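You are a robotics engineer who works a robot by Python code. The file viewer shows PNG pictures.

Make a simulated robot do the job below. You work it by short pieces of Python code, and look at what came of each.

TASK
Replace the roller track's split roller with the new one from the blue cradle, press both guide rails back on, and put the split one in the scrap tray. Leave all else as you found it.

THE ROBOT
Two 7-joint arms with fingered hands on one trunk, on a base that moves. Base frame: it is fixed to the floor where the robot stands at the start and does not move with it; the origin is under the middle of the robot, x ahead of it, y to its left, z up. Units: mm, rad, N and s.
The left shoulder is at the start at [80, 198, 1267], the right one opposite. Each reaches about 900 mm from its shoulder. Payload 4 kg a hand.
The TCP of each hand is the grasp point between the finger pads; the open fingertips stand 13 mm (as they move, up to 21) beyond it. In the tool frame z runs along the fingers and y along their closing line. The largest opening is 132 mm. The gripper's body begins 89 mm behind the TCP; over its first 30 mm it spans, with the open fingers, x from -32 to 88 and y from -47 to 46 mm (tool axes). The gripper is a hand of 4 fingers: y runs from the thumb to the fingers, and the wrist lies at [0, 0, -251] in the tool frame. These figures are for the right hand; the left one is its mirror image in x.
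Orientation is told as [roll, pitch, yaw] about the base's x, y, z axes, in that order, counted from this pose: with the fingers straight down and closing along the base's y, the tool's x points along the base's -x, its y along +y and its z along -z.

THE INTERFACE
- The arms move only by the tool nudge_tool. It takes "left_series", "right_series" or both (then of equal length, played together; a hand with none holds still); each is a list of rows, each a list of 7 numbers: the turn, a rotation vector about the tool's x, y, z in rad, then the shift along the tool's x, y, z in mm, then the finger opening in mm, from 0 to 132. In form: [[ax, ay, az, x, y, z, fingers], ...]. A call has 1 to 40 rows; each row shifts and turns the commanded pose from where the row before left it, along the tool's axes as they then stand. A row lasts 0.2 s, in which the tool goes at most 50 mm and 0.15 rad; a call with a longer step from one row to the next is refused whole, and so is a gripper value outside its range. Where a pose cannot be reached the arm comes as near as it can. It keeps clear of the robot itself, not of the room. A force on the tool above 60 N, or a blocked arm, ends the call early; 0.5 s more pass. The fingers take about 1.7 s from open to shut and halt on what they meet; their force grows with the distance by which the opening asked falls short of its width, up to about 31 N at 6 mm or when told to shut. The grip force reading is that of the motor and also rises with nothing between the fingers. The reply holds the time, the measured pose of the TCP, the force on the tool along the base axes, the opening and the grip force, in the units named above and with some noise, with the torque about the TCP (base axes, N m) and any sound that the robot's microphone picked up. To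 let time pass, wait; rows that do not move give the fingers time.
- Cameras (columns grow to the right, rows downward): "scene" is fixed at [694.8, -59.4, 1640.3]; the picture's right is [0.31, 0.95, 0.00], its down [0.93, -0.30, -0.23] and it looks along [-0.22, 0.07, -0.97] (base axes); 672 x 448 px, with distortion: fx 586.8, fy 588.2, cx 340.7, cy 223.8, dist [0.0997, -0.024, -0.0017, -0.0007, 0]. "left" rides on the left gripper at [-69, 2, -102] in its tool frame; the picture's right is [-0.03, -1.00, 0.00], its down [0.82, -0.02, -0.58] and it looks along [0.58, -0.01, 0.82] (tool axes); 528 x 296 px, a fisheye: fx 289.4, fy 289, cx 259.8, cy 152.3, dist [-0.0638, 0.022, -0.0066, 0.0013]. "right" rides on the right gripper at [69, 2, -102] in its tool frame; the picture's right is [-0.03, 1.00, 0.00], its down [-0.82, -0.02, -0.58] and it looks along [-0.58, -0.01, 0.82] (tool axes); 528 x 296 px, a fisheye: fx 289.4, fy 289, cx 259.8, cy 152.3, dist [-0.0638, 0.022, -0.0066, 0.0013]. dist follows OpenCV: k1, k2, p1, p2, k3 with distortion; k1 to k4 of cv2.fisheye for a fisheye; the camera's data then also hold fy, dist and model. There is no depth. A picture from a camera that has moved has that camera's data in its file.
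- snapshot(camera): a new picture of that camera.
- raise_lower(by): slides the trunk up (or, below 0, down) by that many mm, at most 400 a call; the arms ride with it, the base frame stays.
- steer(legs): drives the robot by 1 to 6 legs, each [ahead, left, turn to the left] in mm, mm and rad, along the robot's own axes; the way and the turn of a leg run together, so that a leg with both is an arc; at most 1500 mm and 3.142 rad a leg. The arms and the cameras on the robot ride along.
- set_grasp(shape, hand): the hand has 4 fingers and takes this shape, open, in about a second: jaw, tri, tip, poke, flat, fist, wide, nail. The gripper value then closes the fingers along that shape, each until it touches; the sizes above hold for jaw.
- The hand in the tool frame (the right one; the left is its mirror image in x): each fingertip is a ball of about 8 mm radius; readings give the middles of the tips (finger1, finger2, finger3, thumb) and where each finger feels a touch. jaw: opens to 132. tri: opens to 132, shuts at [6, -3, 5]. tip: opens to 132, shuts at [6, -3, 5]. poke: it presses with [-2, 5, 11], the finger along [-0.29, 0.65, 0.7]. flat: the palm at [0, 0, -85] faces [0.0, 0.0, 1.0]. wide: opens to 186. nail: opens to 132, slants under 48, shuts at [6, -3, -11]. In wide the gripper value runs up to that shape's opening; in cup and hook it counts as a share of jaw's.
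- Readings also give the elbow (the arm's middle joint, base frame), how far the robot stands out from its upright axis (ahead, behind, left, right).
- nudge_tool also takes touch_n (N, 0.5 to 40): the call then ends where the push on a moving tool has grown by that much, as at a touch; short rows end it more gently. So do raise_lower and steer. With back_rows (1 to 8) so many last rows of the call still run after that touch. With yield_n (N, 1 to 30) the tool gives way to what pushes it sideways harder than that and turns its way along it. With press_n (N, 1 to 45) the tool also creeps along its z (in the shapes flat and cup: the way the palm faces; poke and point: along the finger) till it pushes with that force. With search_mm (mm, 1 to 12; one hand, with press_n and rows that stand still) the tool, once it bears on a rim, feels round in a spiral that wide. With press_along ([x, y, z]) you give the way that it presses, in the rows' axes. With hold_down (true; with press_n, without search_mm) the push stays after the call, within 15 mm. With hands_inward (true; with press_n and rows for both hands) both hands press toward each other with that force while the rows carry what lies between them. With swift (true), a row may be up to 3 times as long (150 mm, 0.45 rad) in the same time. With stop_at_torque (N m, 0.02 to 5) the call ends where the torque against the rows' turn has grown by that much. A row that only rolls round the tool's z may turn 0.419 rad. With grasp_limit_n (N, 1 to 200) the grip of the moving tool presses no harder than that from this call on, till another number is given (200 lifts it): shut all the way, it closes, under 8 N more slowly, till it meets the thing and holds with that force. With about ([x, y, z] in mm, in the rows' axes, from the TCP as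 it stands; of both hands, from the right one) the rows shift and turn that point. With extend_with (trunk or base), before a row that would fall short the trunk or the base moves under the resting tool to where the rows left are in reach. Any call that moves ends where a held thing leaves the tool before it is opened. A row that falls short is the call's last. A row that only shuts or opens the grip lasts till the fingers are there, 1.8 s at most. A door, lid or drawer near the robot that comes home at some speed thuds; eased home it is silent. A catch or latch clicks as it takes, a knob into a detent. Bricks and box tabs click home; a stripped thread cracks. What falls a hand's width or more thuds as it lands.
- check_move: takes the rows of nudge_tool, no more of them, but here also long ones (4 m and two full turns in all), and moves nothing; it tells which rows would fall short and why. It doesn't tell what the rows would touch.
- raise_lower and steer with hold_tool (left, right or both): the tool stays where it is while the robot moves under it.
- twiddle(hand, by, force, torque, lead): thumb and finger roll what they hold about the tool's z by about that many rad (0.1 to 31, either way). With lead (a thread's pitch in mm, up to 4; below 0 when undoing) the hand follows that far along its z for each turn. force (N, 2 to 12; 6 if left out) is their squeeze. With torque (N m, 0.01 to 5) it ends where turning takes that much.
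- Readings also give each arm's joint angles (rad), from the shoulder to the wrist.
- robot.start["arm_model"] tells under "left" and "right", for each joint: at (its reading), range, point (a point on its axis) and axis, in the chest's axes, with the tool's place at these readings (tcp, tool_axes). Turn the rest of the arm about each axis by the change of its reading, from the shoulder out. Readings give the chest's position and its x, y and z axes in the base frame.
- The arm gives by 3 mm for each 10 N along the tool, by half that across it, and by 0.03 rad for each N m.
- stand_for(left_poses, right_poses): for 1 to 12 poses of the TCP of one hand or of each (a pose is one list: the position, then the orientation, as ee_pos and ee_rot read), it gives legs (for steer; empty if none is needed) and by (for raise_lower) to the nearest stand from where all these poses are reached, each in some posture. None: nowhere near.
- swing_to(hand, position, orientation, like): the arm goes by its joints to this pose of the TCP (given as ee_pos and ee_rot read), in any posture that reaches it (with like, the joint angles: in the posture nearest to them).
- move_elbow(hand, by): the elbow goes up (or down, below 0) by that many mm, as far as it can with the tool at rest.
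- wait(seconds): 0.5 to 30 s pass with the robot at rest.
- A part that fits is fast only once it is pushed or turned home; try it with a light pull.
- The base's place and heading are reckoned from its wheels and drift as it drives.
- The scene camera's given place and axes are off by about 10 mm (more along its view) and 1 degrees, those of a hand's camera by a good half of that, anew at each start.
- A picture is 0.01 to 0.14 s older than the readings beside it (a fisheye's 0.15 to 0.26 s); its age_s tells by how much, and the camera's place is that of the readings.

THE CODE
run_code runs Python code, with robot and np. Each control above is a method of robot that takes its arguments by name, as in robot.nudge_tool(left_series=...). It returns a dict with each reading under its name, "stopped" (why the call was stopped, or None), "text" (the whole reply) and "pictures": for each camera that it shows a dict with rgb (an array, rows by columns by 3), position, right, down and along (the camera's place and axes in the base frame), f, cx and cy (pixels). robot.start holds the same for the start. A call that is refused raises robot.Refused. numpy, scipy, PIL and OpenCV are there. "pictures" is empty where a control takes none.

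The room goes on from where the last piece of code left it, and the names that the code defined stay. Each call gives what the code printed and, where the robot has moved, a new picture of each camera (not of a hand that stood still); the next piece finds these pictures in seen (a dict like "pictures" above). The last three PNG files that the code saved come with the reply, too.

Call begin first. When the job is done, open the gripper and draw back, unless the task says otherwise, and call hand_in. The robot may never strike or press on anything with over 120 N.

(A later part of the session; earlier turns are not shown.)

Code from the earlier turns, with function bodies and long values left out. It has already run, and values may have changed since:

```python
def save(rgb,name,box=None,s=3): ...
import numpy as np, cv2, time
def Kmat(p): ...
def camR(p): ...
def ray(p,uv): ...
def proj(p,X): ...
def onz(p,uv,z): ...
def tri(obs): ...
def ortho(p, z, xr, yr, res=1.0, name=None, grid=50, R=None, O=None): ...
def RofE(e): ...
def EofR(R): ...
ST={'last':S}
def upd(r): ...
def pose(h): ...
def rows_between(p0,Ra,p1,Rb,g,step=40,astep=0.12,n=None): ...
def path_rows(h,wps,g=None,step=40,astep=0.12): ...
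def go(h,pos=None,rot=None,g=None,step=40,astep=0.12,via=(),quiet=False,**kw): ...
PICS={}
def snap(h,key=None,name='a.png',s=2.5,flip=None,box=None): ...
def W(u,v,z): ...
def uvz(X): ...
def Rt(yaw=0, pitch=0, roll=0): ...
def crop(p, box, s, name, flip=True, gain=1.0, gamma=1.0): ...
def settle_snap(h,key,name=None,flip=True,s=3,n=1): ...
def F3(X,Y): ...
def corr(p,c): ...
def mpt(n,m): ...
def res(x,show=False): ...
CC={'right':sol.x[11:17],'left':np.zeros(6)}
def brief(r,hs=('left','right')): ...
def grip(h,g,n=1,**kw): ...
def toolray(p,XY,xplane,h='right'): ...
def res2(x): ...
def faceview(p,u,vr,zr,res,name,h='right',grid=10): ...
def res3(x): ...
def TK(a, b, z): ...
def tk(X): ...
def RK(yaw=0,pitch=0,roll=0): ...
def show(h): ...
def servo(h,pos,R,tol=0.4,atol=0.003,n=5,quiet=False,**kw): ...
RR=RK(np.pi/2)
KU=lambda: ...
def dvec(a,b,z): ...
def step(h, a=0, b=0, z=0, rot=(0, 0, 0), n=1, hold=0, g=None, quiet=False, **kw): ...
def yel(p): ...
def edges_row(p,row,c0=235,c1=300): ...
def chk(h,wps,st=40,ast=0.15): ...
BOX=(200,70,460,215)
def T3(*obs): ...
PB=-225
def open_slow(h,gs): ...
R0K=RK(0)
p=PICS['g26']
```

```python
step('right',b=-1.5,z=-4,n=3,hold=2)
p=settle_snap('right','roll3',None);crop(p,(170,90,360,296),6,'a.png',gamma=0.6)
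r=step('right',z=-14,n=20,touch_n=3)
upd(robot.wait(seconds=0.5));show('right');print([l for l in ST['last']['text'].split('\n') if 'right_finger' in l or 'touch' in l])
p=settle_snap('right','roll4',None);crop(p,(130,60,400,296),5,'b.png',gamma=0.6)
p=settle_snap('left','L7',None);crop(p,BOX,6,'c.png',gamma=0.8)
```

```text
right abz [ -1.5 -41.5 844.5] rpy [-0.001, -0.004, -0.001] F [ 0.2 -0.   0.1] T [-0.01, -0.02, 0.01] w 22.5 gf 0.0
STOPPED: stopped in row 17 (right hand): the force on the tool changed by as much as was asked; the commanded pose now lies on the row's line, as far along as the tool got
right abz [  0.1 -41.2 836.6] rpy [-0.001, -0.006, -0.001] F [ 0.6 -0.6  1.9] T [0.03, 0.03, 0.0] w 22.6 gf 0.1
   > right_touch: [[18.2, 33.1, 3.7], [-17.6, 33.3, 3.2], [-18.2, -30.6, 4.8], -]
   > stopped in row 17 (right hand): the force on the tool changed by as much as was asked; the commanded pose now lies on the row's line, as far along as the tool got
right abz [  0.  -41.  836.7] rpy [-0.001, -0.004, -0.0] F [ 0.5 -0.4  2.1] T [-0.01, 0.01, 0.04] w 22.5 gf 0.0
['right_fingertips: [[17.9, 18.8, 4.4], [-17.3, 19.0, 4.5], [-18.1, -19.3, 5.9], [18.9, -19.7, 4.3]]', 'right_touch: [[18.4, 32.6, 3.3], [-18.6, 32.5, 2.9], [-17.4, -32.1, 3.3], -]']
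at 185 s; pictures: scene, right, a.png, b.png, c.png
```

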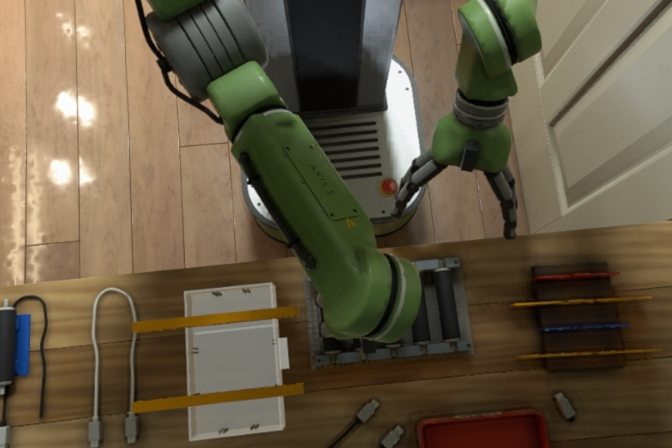

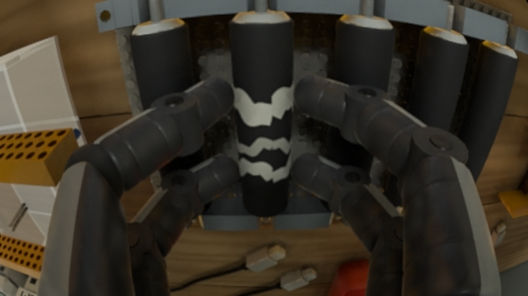

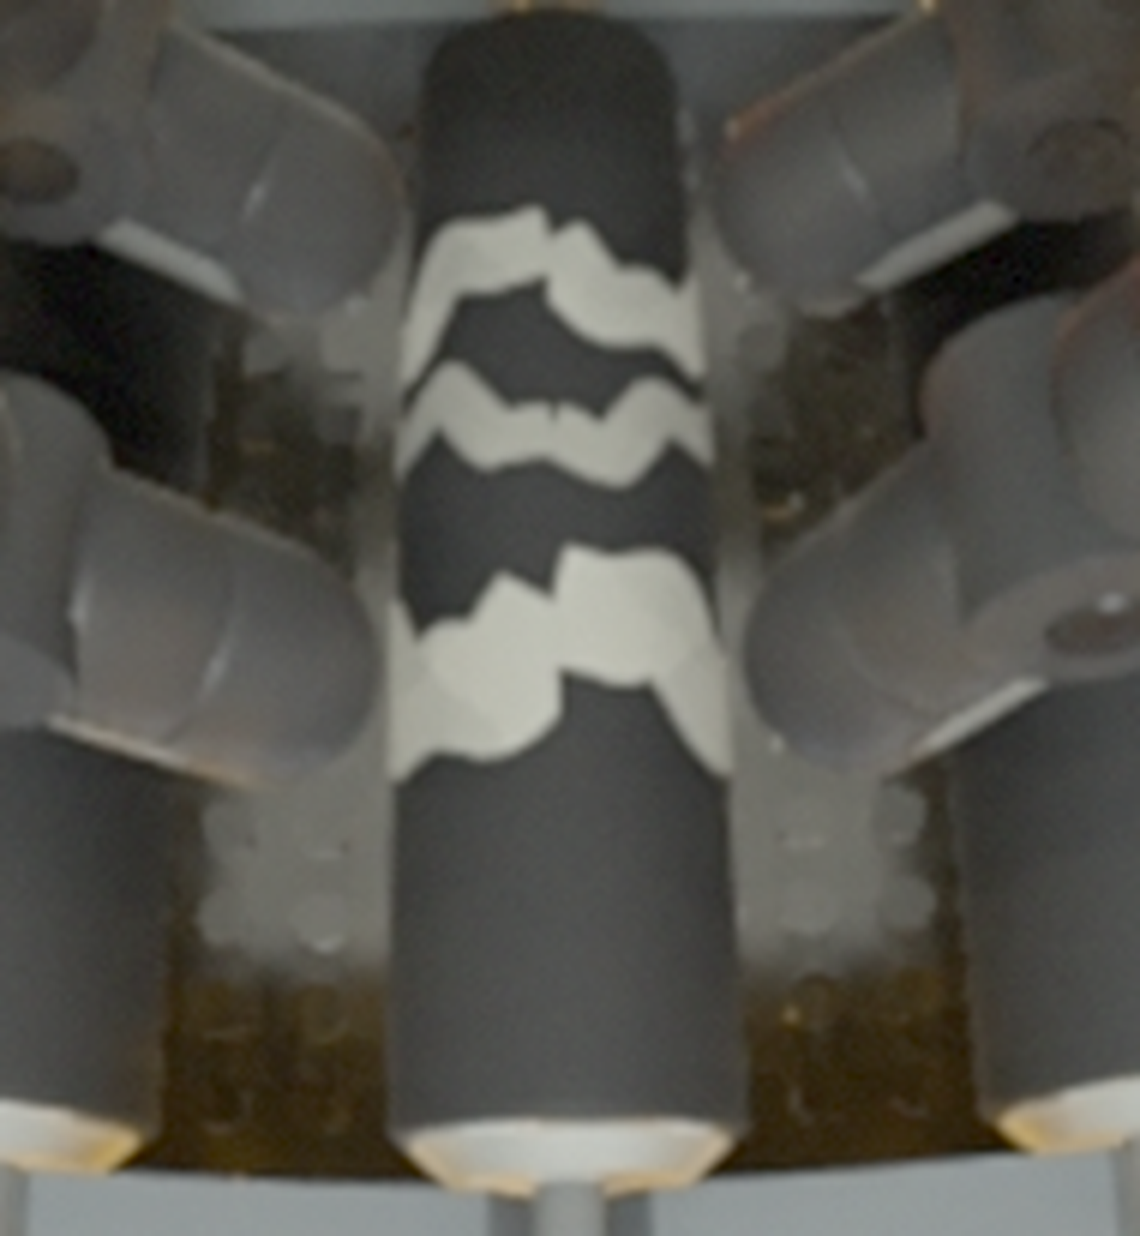

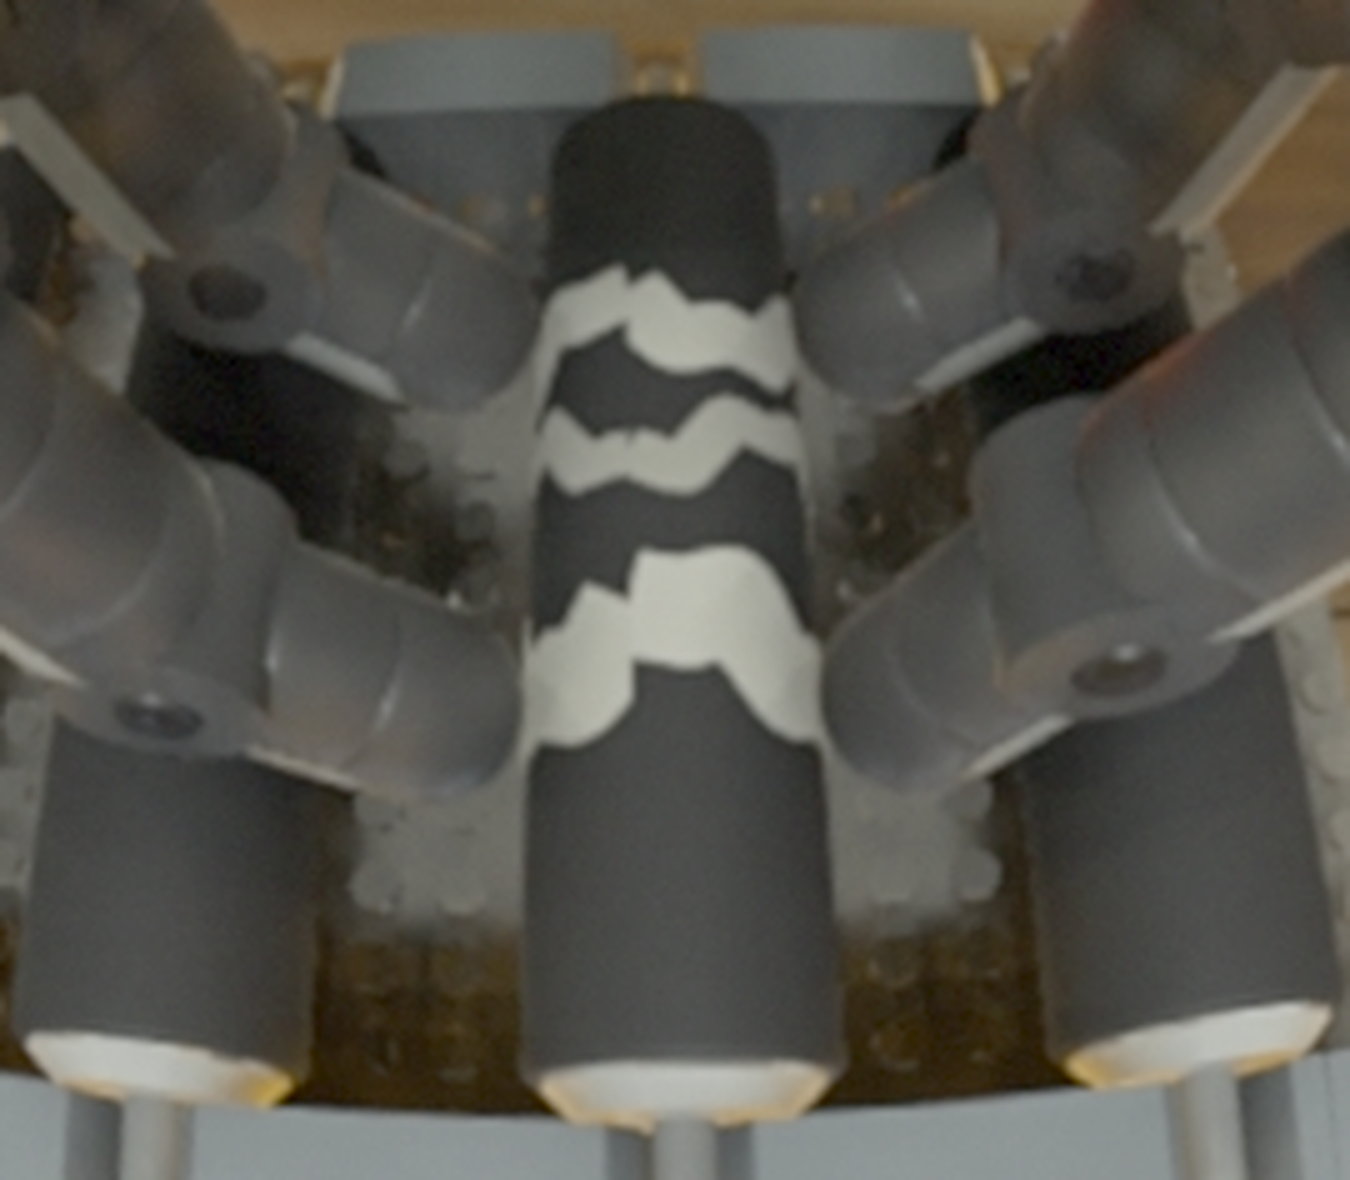

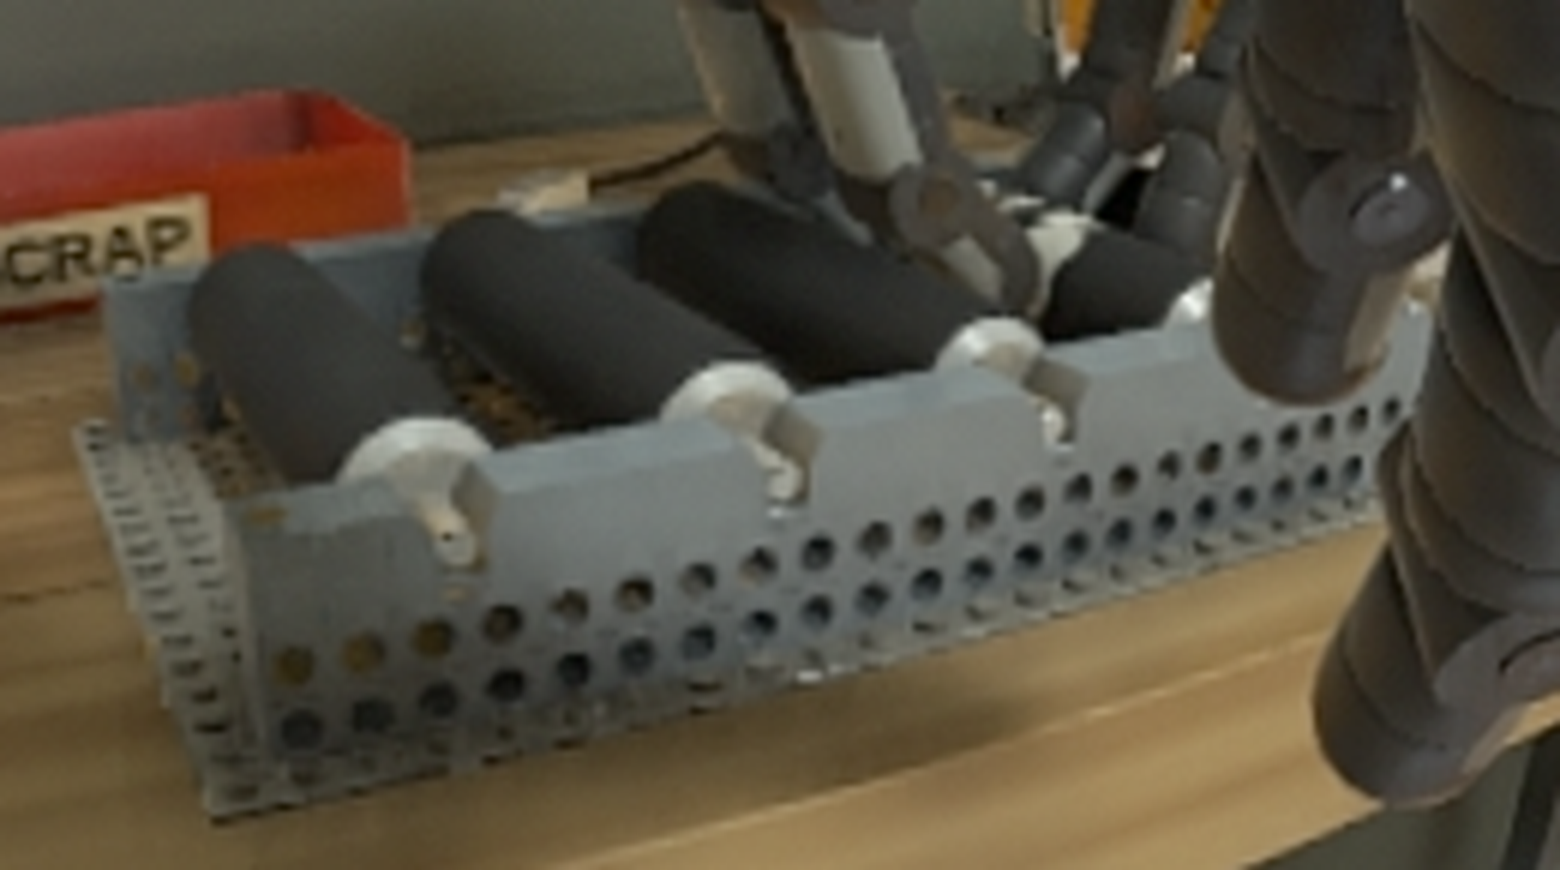

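```python
ROLL_POSE=pose('right')
grip('right',0,grasp_limit_n=10)
upd(robot.wait(seconds=0.5));show('right');print(ST['last']['right_fingertips'],ST['last'].get('right_touch'))
p=settle_snap('right','roll5',None)
r=step('right',z=6,n=6,hold=2)
p=settle_snap('right','roll6',None);crop(p,(130,60,400,296),5,'a.png',gamma=0.6)
p=settle_snap('left','L8',None);crop(p,BOX,6,'b.png',gamma=0.8)
```

```text
right abz [ -0.3 -41.  836.1] rpy [-0.001, -0.004, -0.0] F [ 0.  -0.1  1.4] T [-0.03, -0.01, 0.06] w 17.1 gf 10.0
   > right_touch: [[18.3, 11.2, 7.2], [-18.2, 10.3, 6.7], [-17.6, -12.0, 7.3], [18.9, -10.8, 7.0]]
right abz [ -0.2 -41.  836.2] rpy [-0.001, -0.004, -0.0] F [-0.1  0.1  0.6] T [-0.01, 0.02, 0.02] w 17.2 gf 10.0
[[17.6, 15.2, 4.8], [-18.7, 16.5, 5.0], [-18.4, -16.5, 4.7], [18.8, -15.6, 5.1]] [[17.7, 11.0, 7.2], [-18.6, 10.7, 7.7], [-18.5, -11.1, 7.5], [18.9, -11.0, 6.9]]
right abz [ -1.1 -40.6 840.6] rpy [-0.001, -0.004, -0.001] F [ 0.  -0.3 -0.3] T [-0.01, -0.0, -0.01] w 17.2 gf 10.0
   > right_touch: [[18.4, 11.3, 6.8], [-18.4, 11.0, 6.9], [-18.6, -10.9, 6.7], [19.2, -10.8, 7.1]]
at 190 s; pictures: scene, right, a.png, b.png
```

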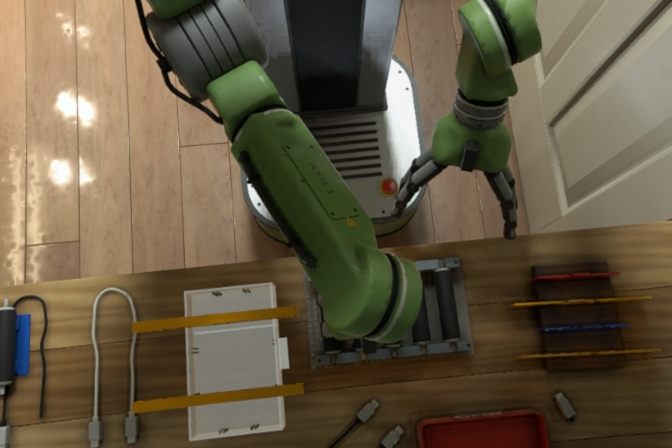

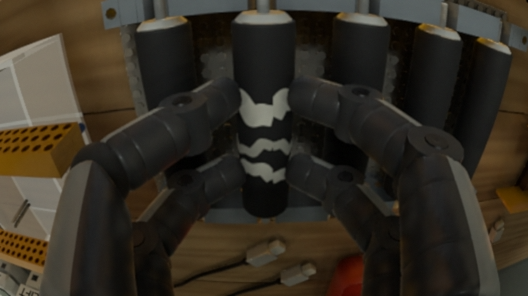

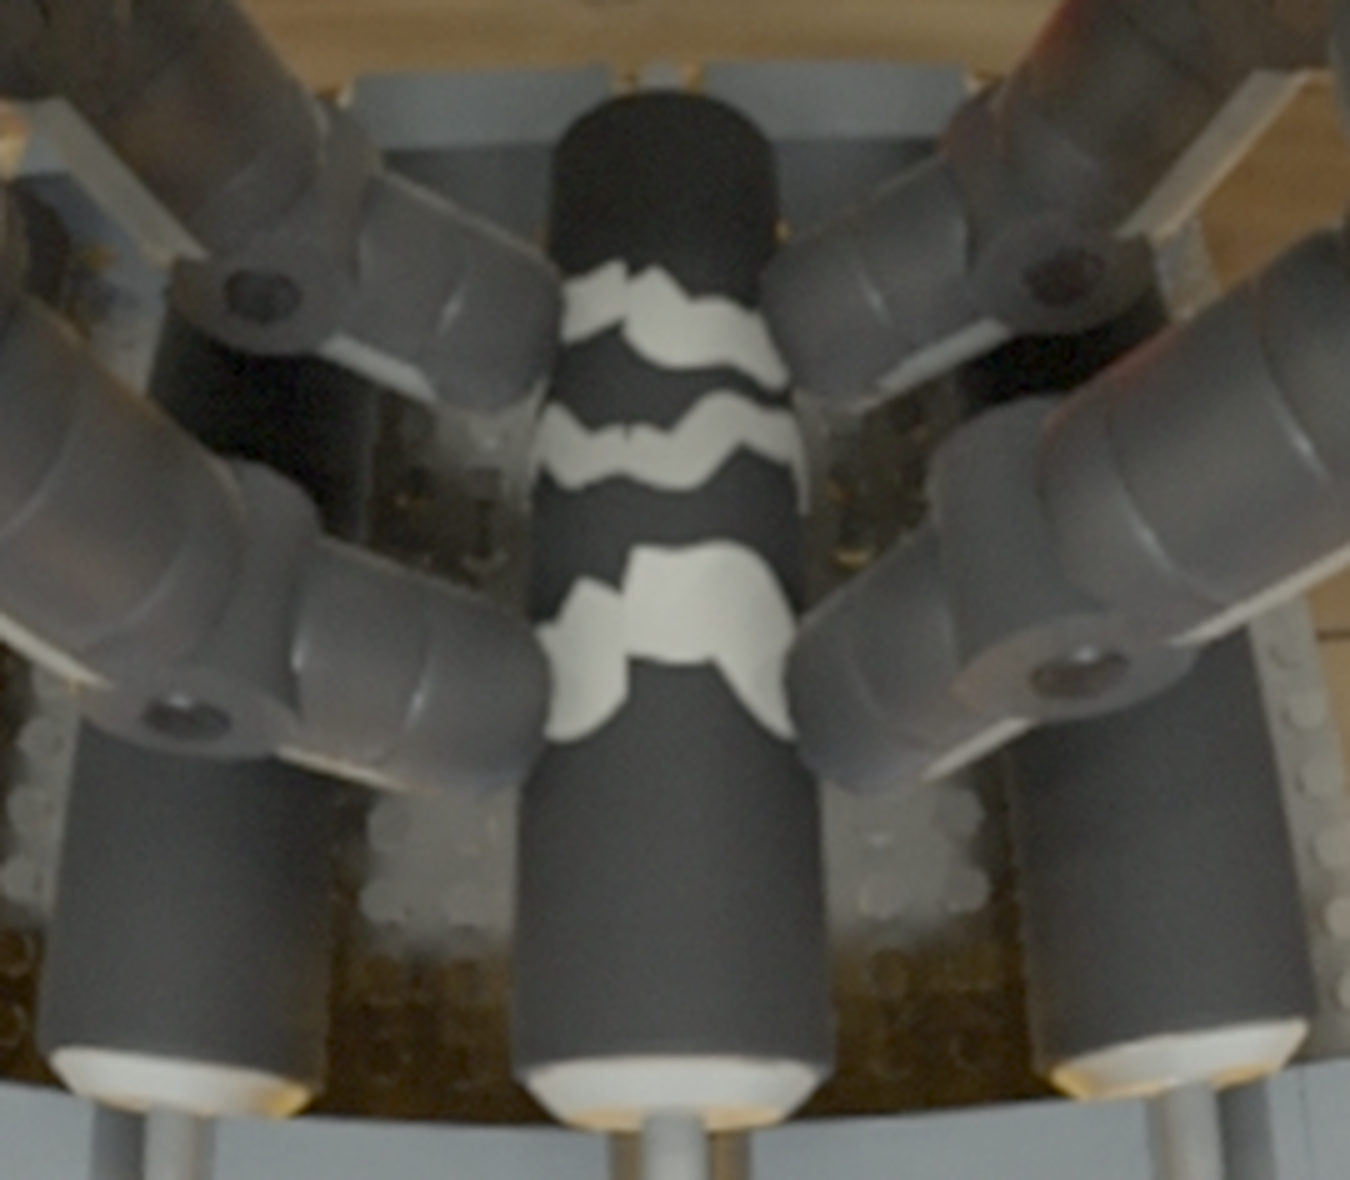

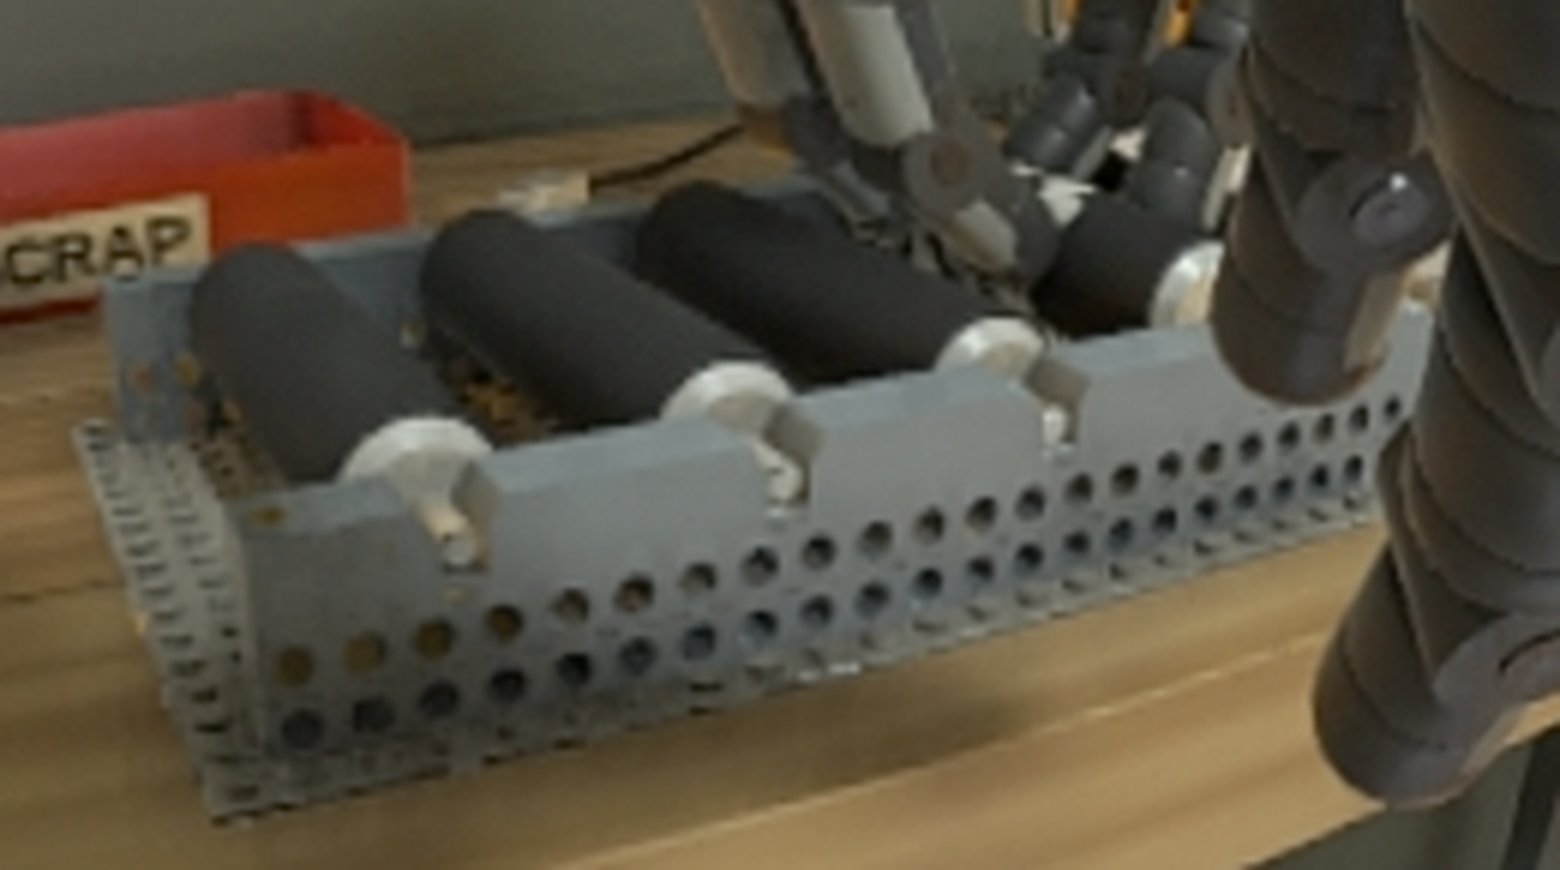

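```python
r=step('right',z=22,n=10,hold=1)
upd(robot.wait(seconds=3));show('right');print(ST['last'].get('right_touch'))
p=settle_snap('right','roll7','a.png')
if ST['last']['right_grip_width']>16.5:
    go('right',TK(0,-40,915),R0K,step=8)
    go('right',TK(10,-435,915),R0K,step=15)
    p=settle_snap('right','roll8','b.png')
```

```text
right abz [ -1.  -41.3 864. ] rpy [0.001, -0.004, -0.001] F [ 0.3  0.1 -0.3] T [0.0, 0.0, 0.02] w 17.2 gf 10.0
   > right_touch: [[17.9, 10.8, 6.6], [-18.0, 11.3, 7.8], [-18.5, -10.5, 6.8], [19.7, -10.9, 6.6]]
right abz [ -1.1 -41.4 863.7] rpy [-0.001, -0.004, -0.001] F [ 0.1 -0.  -0.2] T [0.01, -0.04, -0.03] w 17.4 gf 9.9
[[18.3, 10.3, 7.3], [-18.4, 11.1, 6.9], [-17.9, -10.8, 7.1], [19.6, -9.2, 6.3]]
right abz [  1.1 -39.1 914.9] rpy [-0.001, 0.007, -0.001] F [-0.   1.  -0.5] T [-0.01, -0.01, 0.0] w 17.4 gf 9.6
   > right_touch: [[17.0, 10.9, 6.8], [-18.3, 10.5, 6.9], [-18.1, -10.9, 6.9], [18.2, -9.8, 7.3]]
right abz [   9.4 -434.4  914.8] rpy [-0.007, -0.001, -0.001] F [0.2 1.1 0.1] T [-0.03, 0.04, 0.01] w 17.5 gf 9.9
   > right_touch: [[18.4, 11.0, 6.9], [-18.2, 11.6, 6.8], [-18.1, -9.7, 6.9], [18.7, -10.4, 6.7]]
at 205 s; pictures: scene, right, a.png, b.png
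```

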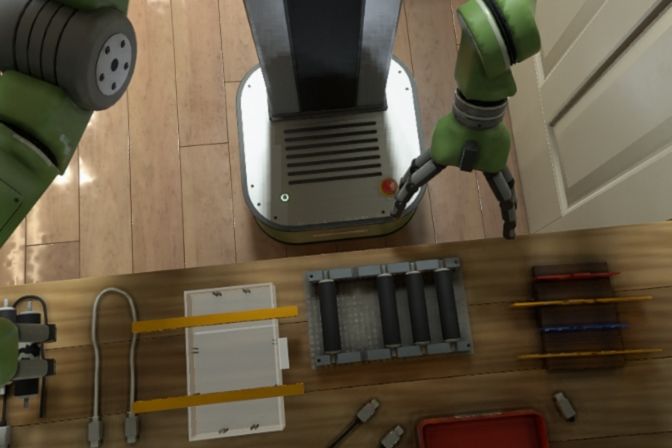

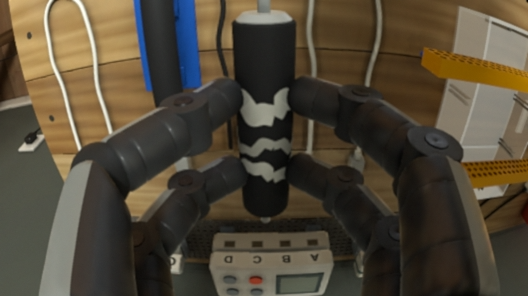

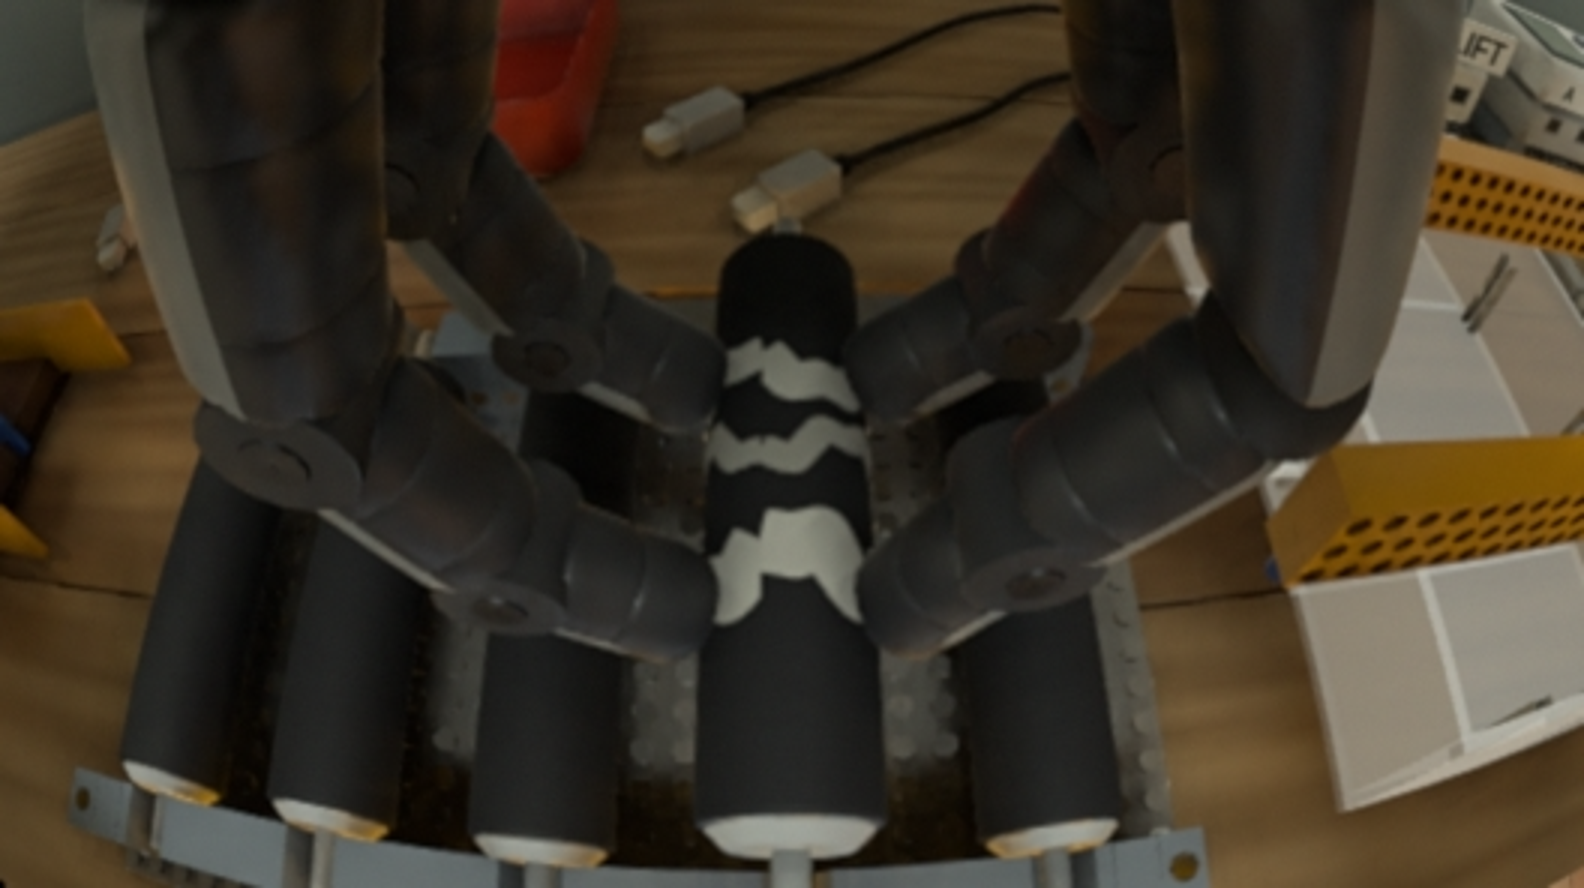

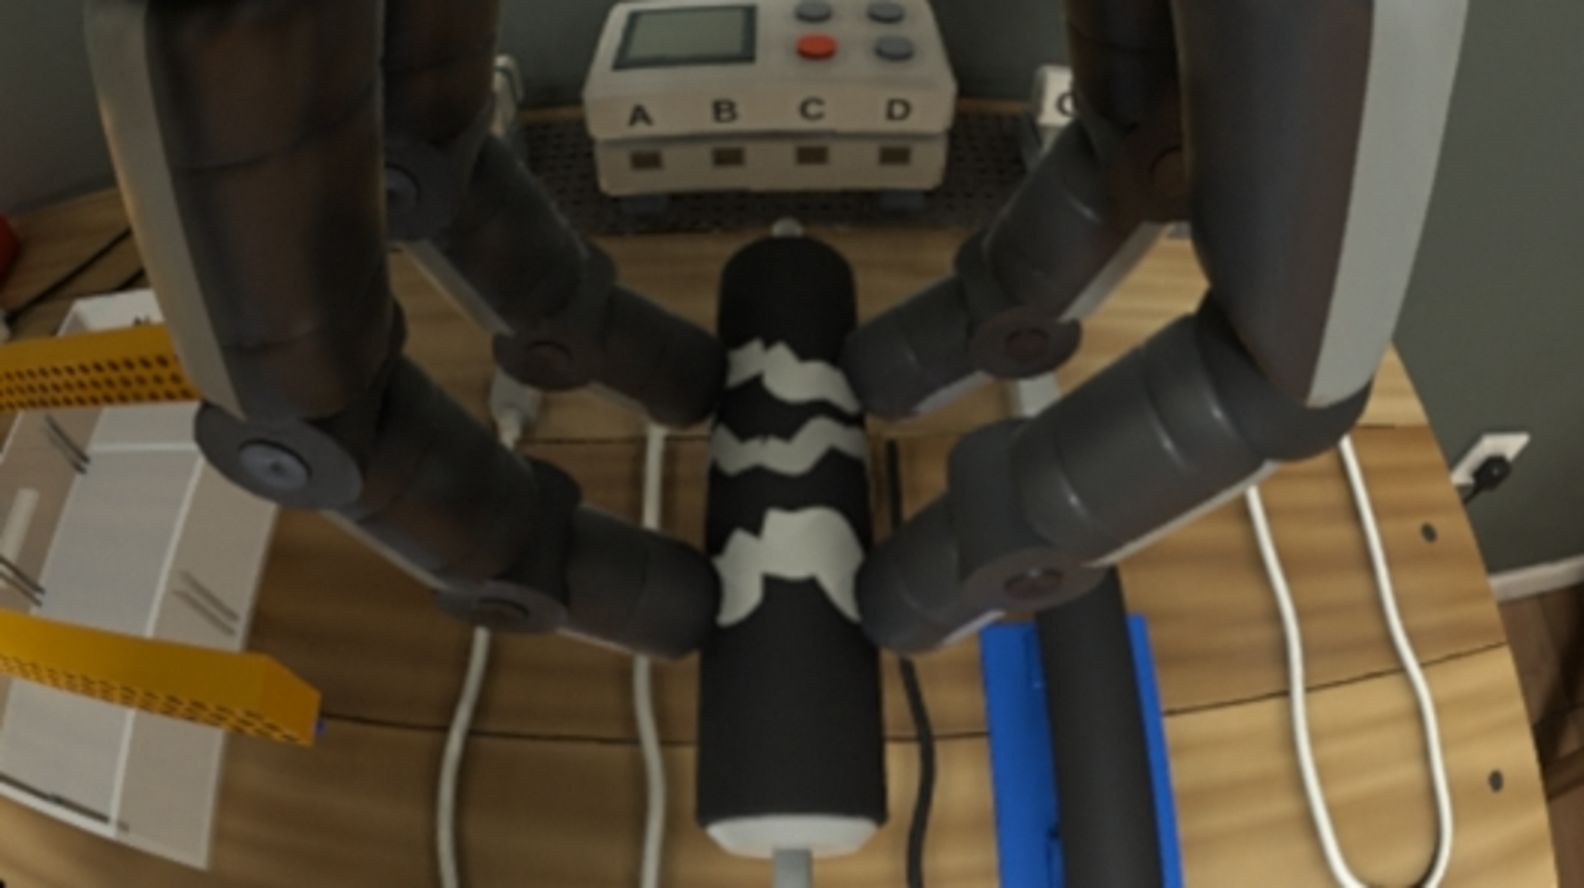

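```python
go('right',TK(10,-432,838),R0K,step=10,touch_n=4)
r=step('right',z=-18,n=22,touch_n=2)
upd(robot.wait(seconds=0.5));show('right')
p=settle_snap('right','roll9','a.png')
```

```text
right abz [  10.1 -431.6  838.3] rpy [0.005, 0.001, -0.001] F [-0.5 -0.2 -0.8] T [-0.03, -0.01, -0.01] w 17.5 gf 9.9
   > right_touch: [[17.3, 11.1, 7.1], [-17.9, 10.4, 7.2], [-18.1, -10.2, 6.6], [18.8, -10.0, 6.6]]
STOPPED: stopped in row 21 (right hand): the force on the tool changed by as much as was asked; the commanded pose now lies on the row's line, as far along as the tool got
right abz [   9.7 -433.6  825.1] rpy [0.005, -0.001, 0.001] F [-0.1 -0.3  0.2] T [0.02, -0.05, 0.01] w 16.8 gf 10.0
   > right_touch: [[19.0, 11.2, 6.6], [-17.8, 10.9, 7.0], [-17.5, -10.8, 6.9], [18.8, -10.4, 7.7]]
   > stopped in row 21 (right hand): the force on the tool changed by as much as was asked; the commanded pose now lies on the row's line, as far along as the tool got
right abz [   9.7 -433.5  825.1] rpy [0.005, -0.001, -0.001] F [-0.1  0.1  0.6] T [0.0, -0.02, -0.04] w 16.8 gf 10.0
at 214 s; pictures: scene, right, a.png
```

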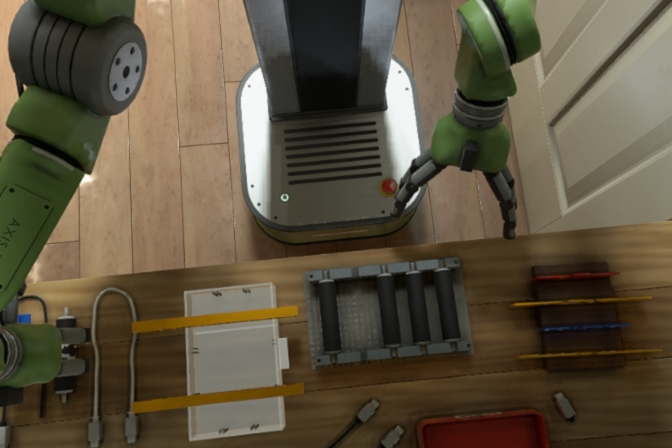

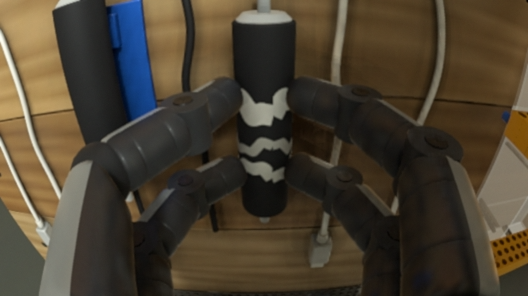

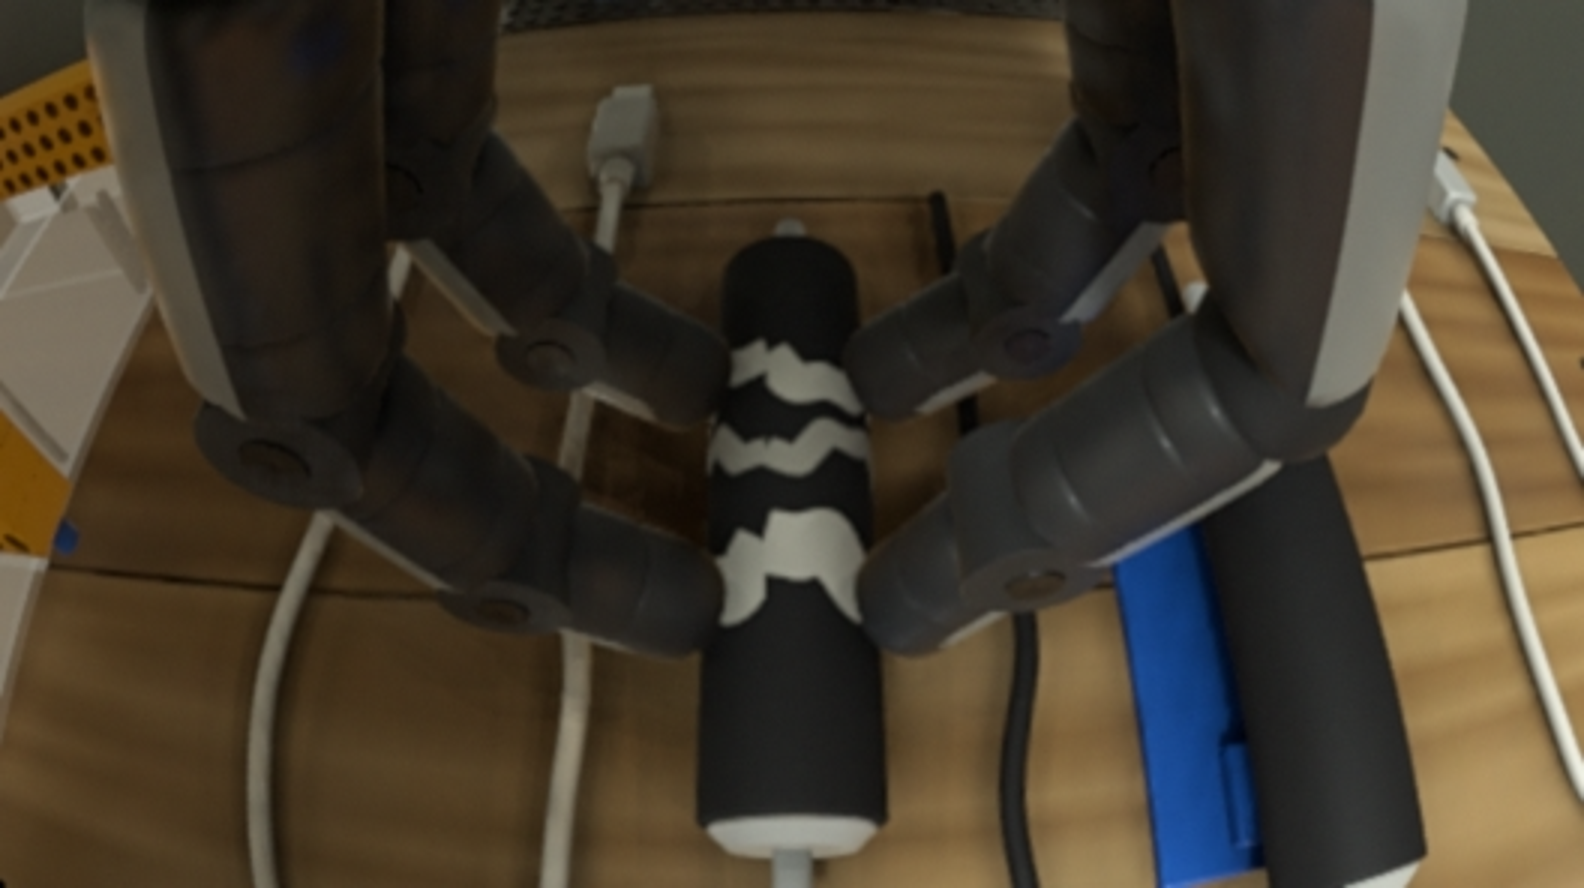

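```python
open_slow('right',[14,18,21,21,24,24,28,28])
upd(robot.wait(seconds=1.5))
p=settle_snap('right','roll10',None)
r=step('right',z=70,n=7)
go('right',TK(-20,-518,895),R0K,step=15,g=50)
p=settle_snap('right','new1','a.png')
print(T3(('new1',(792,444)),('roll8',(1090,700))))
```

```text
right abz [   9.7 -433.6  825. ] rpy [0.005, 0.001, -0.001] F [0.2 0.1 0.6] T [0.01, -0.01, -0.02] w 28.1 gf 0.0
right abz [   9.2 -433.4  894.5] rpy [0.003, -0.001, 0.001] F [-0.4  0.3  0.6] T [-0.01, 0.05, -0.01] w 28.1 gf 0.0
right abz [ -19.9 -518.1  894.4] rpy [0.006, -0.001, 0.001] F [ 0.2 -0.7  0.3] T [0.01, 0.01, -0.03] w 49.5 gf 0.0
(array([   7. , -507.8,  841. ]), [[13.8, -16.6], [-12.4, 15.3]])
at 222 s; pictures: scene, right, a.png
```

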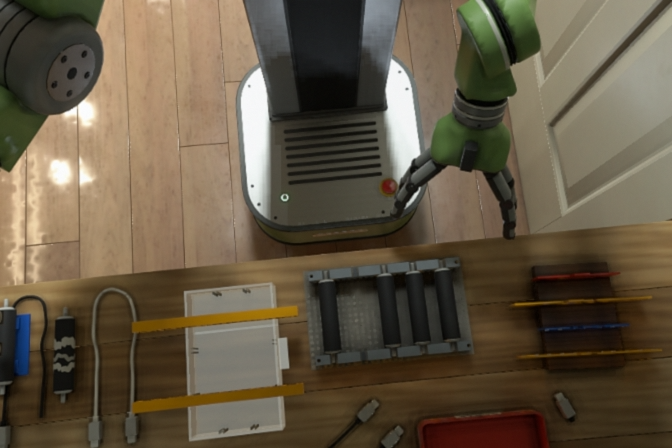

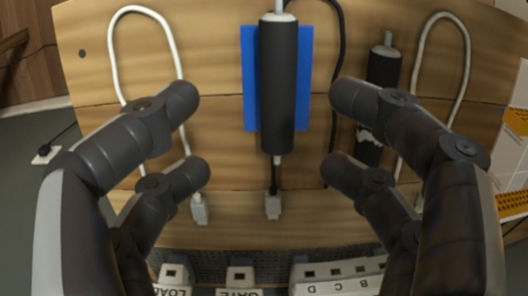

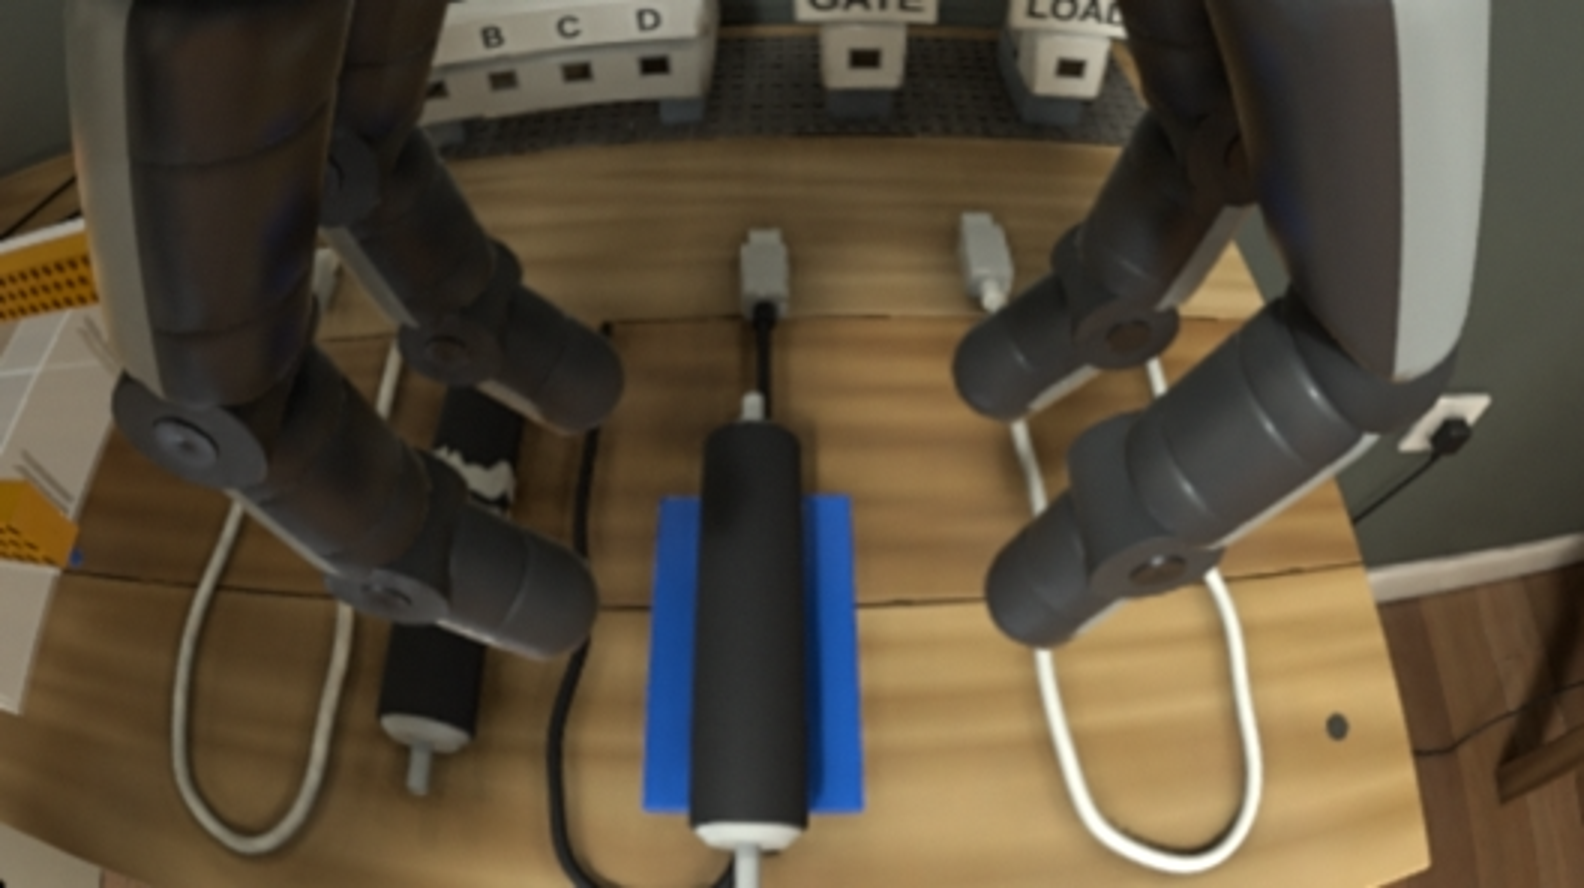

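```python
def cyl_pt(p,L,Rr,D=24.0,h='right'):
    q=corr(p,CC[h]);a=ray(q,F3(*L));b=ray(q,F3(*Rr));ang=np.arccos(a@b);m=(a+b)/np.linalg.norm(a+b)
    return q['position']+m*(D/2)/np.sin(ang/2)
def intool(p,X): return p['R'].T@(X-p['tcp'])
p=PICS['roll9']
print('ref near',intool(p,cyl_pt(p,(698,824),(887,820))),'far',intool(p,cyl_pt(p,(723,280),(858,280))))
p=PICS['new1']
n=cyl_pt(p,(691,829),(808,828));f=cyl_pt(p,(703,452),(801,452));print(tk(n),tk(f))
for k in (('new1',(808,828)),('roll9',(1428,855))),:
    print(T3(*k))
print('cradle',T3(('new1',(643,810)),('roll9',(1160,886))),T3(('new1',(662,497)),('roll8',(981,627))),T3(('new1',(851,496)),('roll8',(1144,616))))
```

```text
ref near [45.   2.  14.7] far [-47.5   0.4  12.6]
[ -55.4 -505.6  809.7] [  35.8 -506.3  813. ]
(array([ -56.5, -517.7,  821.8]), [[-0.2, 1.1], [0.2, -1.5]])
cradle (array([ -49.7, -482.3,  803.4]), [[-0.3, 1.2], [0.3, -1.8]]) (array([  30.2, -483.4,  803.5]), [[-0.5, 1.3], [0.5, -1.2]]) (array([  30.3, -531.1,  802. ]), [[-0.5, 1.3], [0.5, -1.2]])
at 222 s; pictures: none, as the robot has not moved
```

```python
go('right',TK(-10,-506.3,860),R0K,step=10,g=23)
p=settle_snap('right','new2','a.png')
grip('right',3)
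r=step('right',z=-25,n=28,touch_n=2)
upd(robot.wait(seconds=0.5));show('right');print(ST['last']['right_fingertips'],ST['last'].get('right_touch'))
p=settle_snap('right','new3','b.png')
```

```text
right abz [ -10.9 -505.1  859.9] rpy [0.003, 0.001, 0.001] F [-1.1  0.1 -0.3] T [0.02, 0.02, -0.02] w 21.6 gf 0.0
right abz [ -11.2 -505.   860. ] rpy [0.005, 0.001, -0.001] F [ 0.1 -0.   0.3] T [0.04, 0.03, 0.04] w 1.9 gf 0.1
STOPPED: stopped in row 28 (right hand): the force on the tool changed by as much as was asked; the commanded pose now lies on the row's line, as far along as the tool got
right abz [ -10.2 -505.8  838.8] rpy [-0.005, 0.003, -0.002] F [ 0.2 -0.2 -0.2] T [0.02, 0.01, -0.03] w 3.2 gf 0.1
   > right_touch: [[14.4, 8.4, 15.6], -, [-16.7, -9.0, 14.7], -]
   > stopped in row 28 (right hand): the force on the tool changed by as much as was asked; the commanded pose now lies on the row's line, as far along as the tool got
right abz [ -10.1 -505.9  838.8] rpy [-0.005, 0.003, -0.002] F [-0.5  0.2  0.3] T [-0.03, 0.0, 0.0] w 3.4 gf 0.1
[[17.9, 9.9, 5.2], [-17.8, 10.1, 5.5], [-17.5, -10.4, 4.5], [20.0, -9.2, 4.8]] [[14.4, 7.7, 14.9], None, None, None]
at 232 s; pictures: scene, right, a.png, b.png
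```

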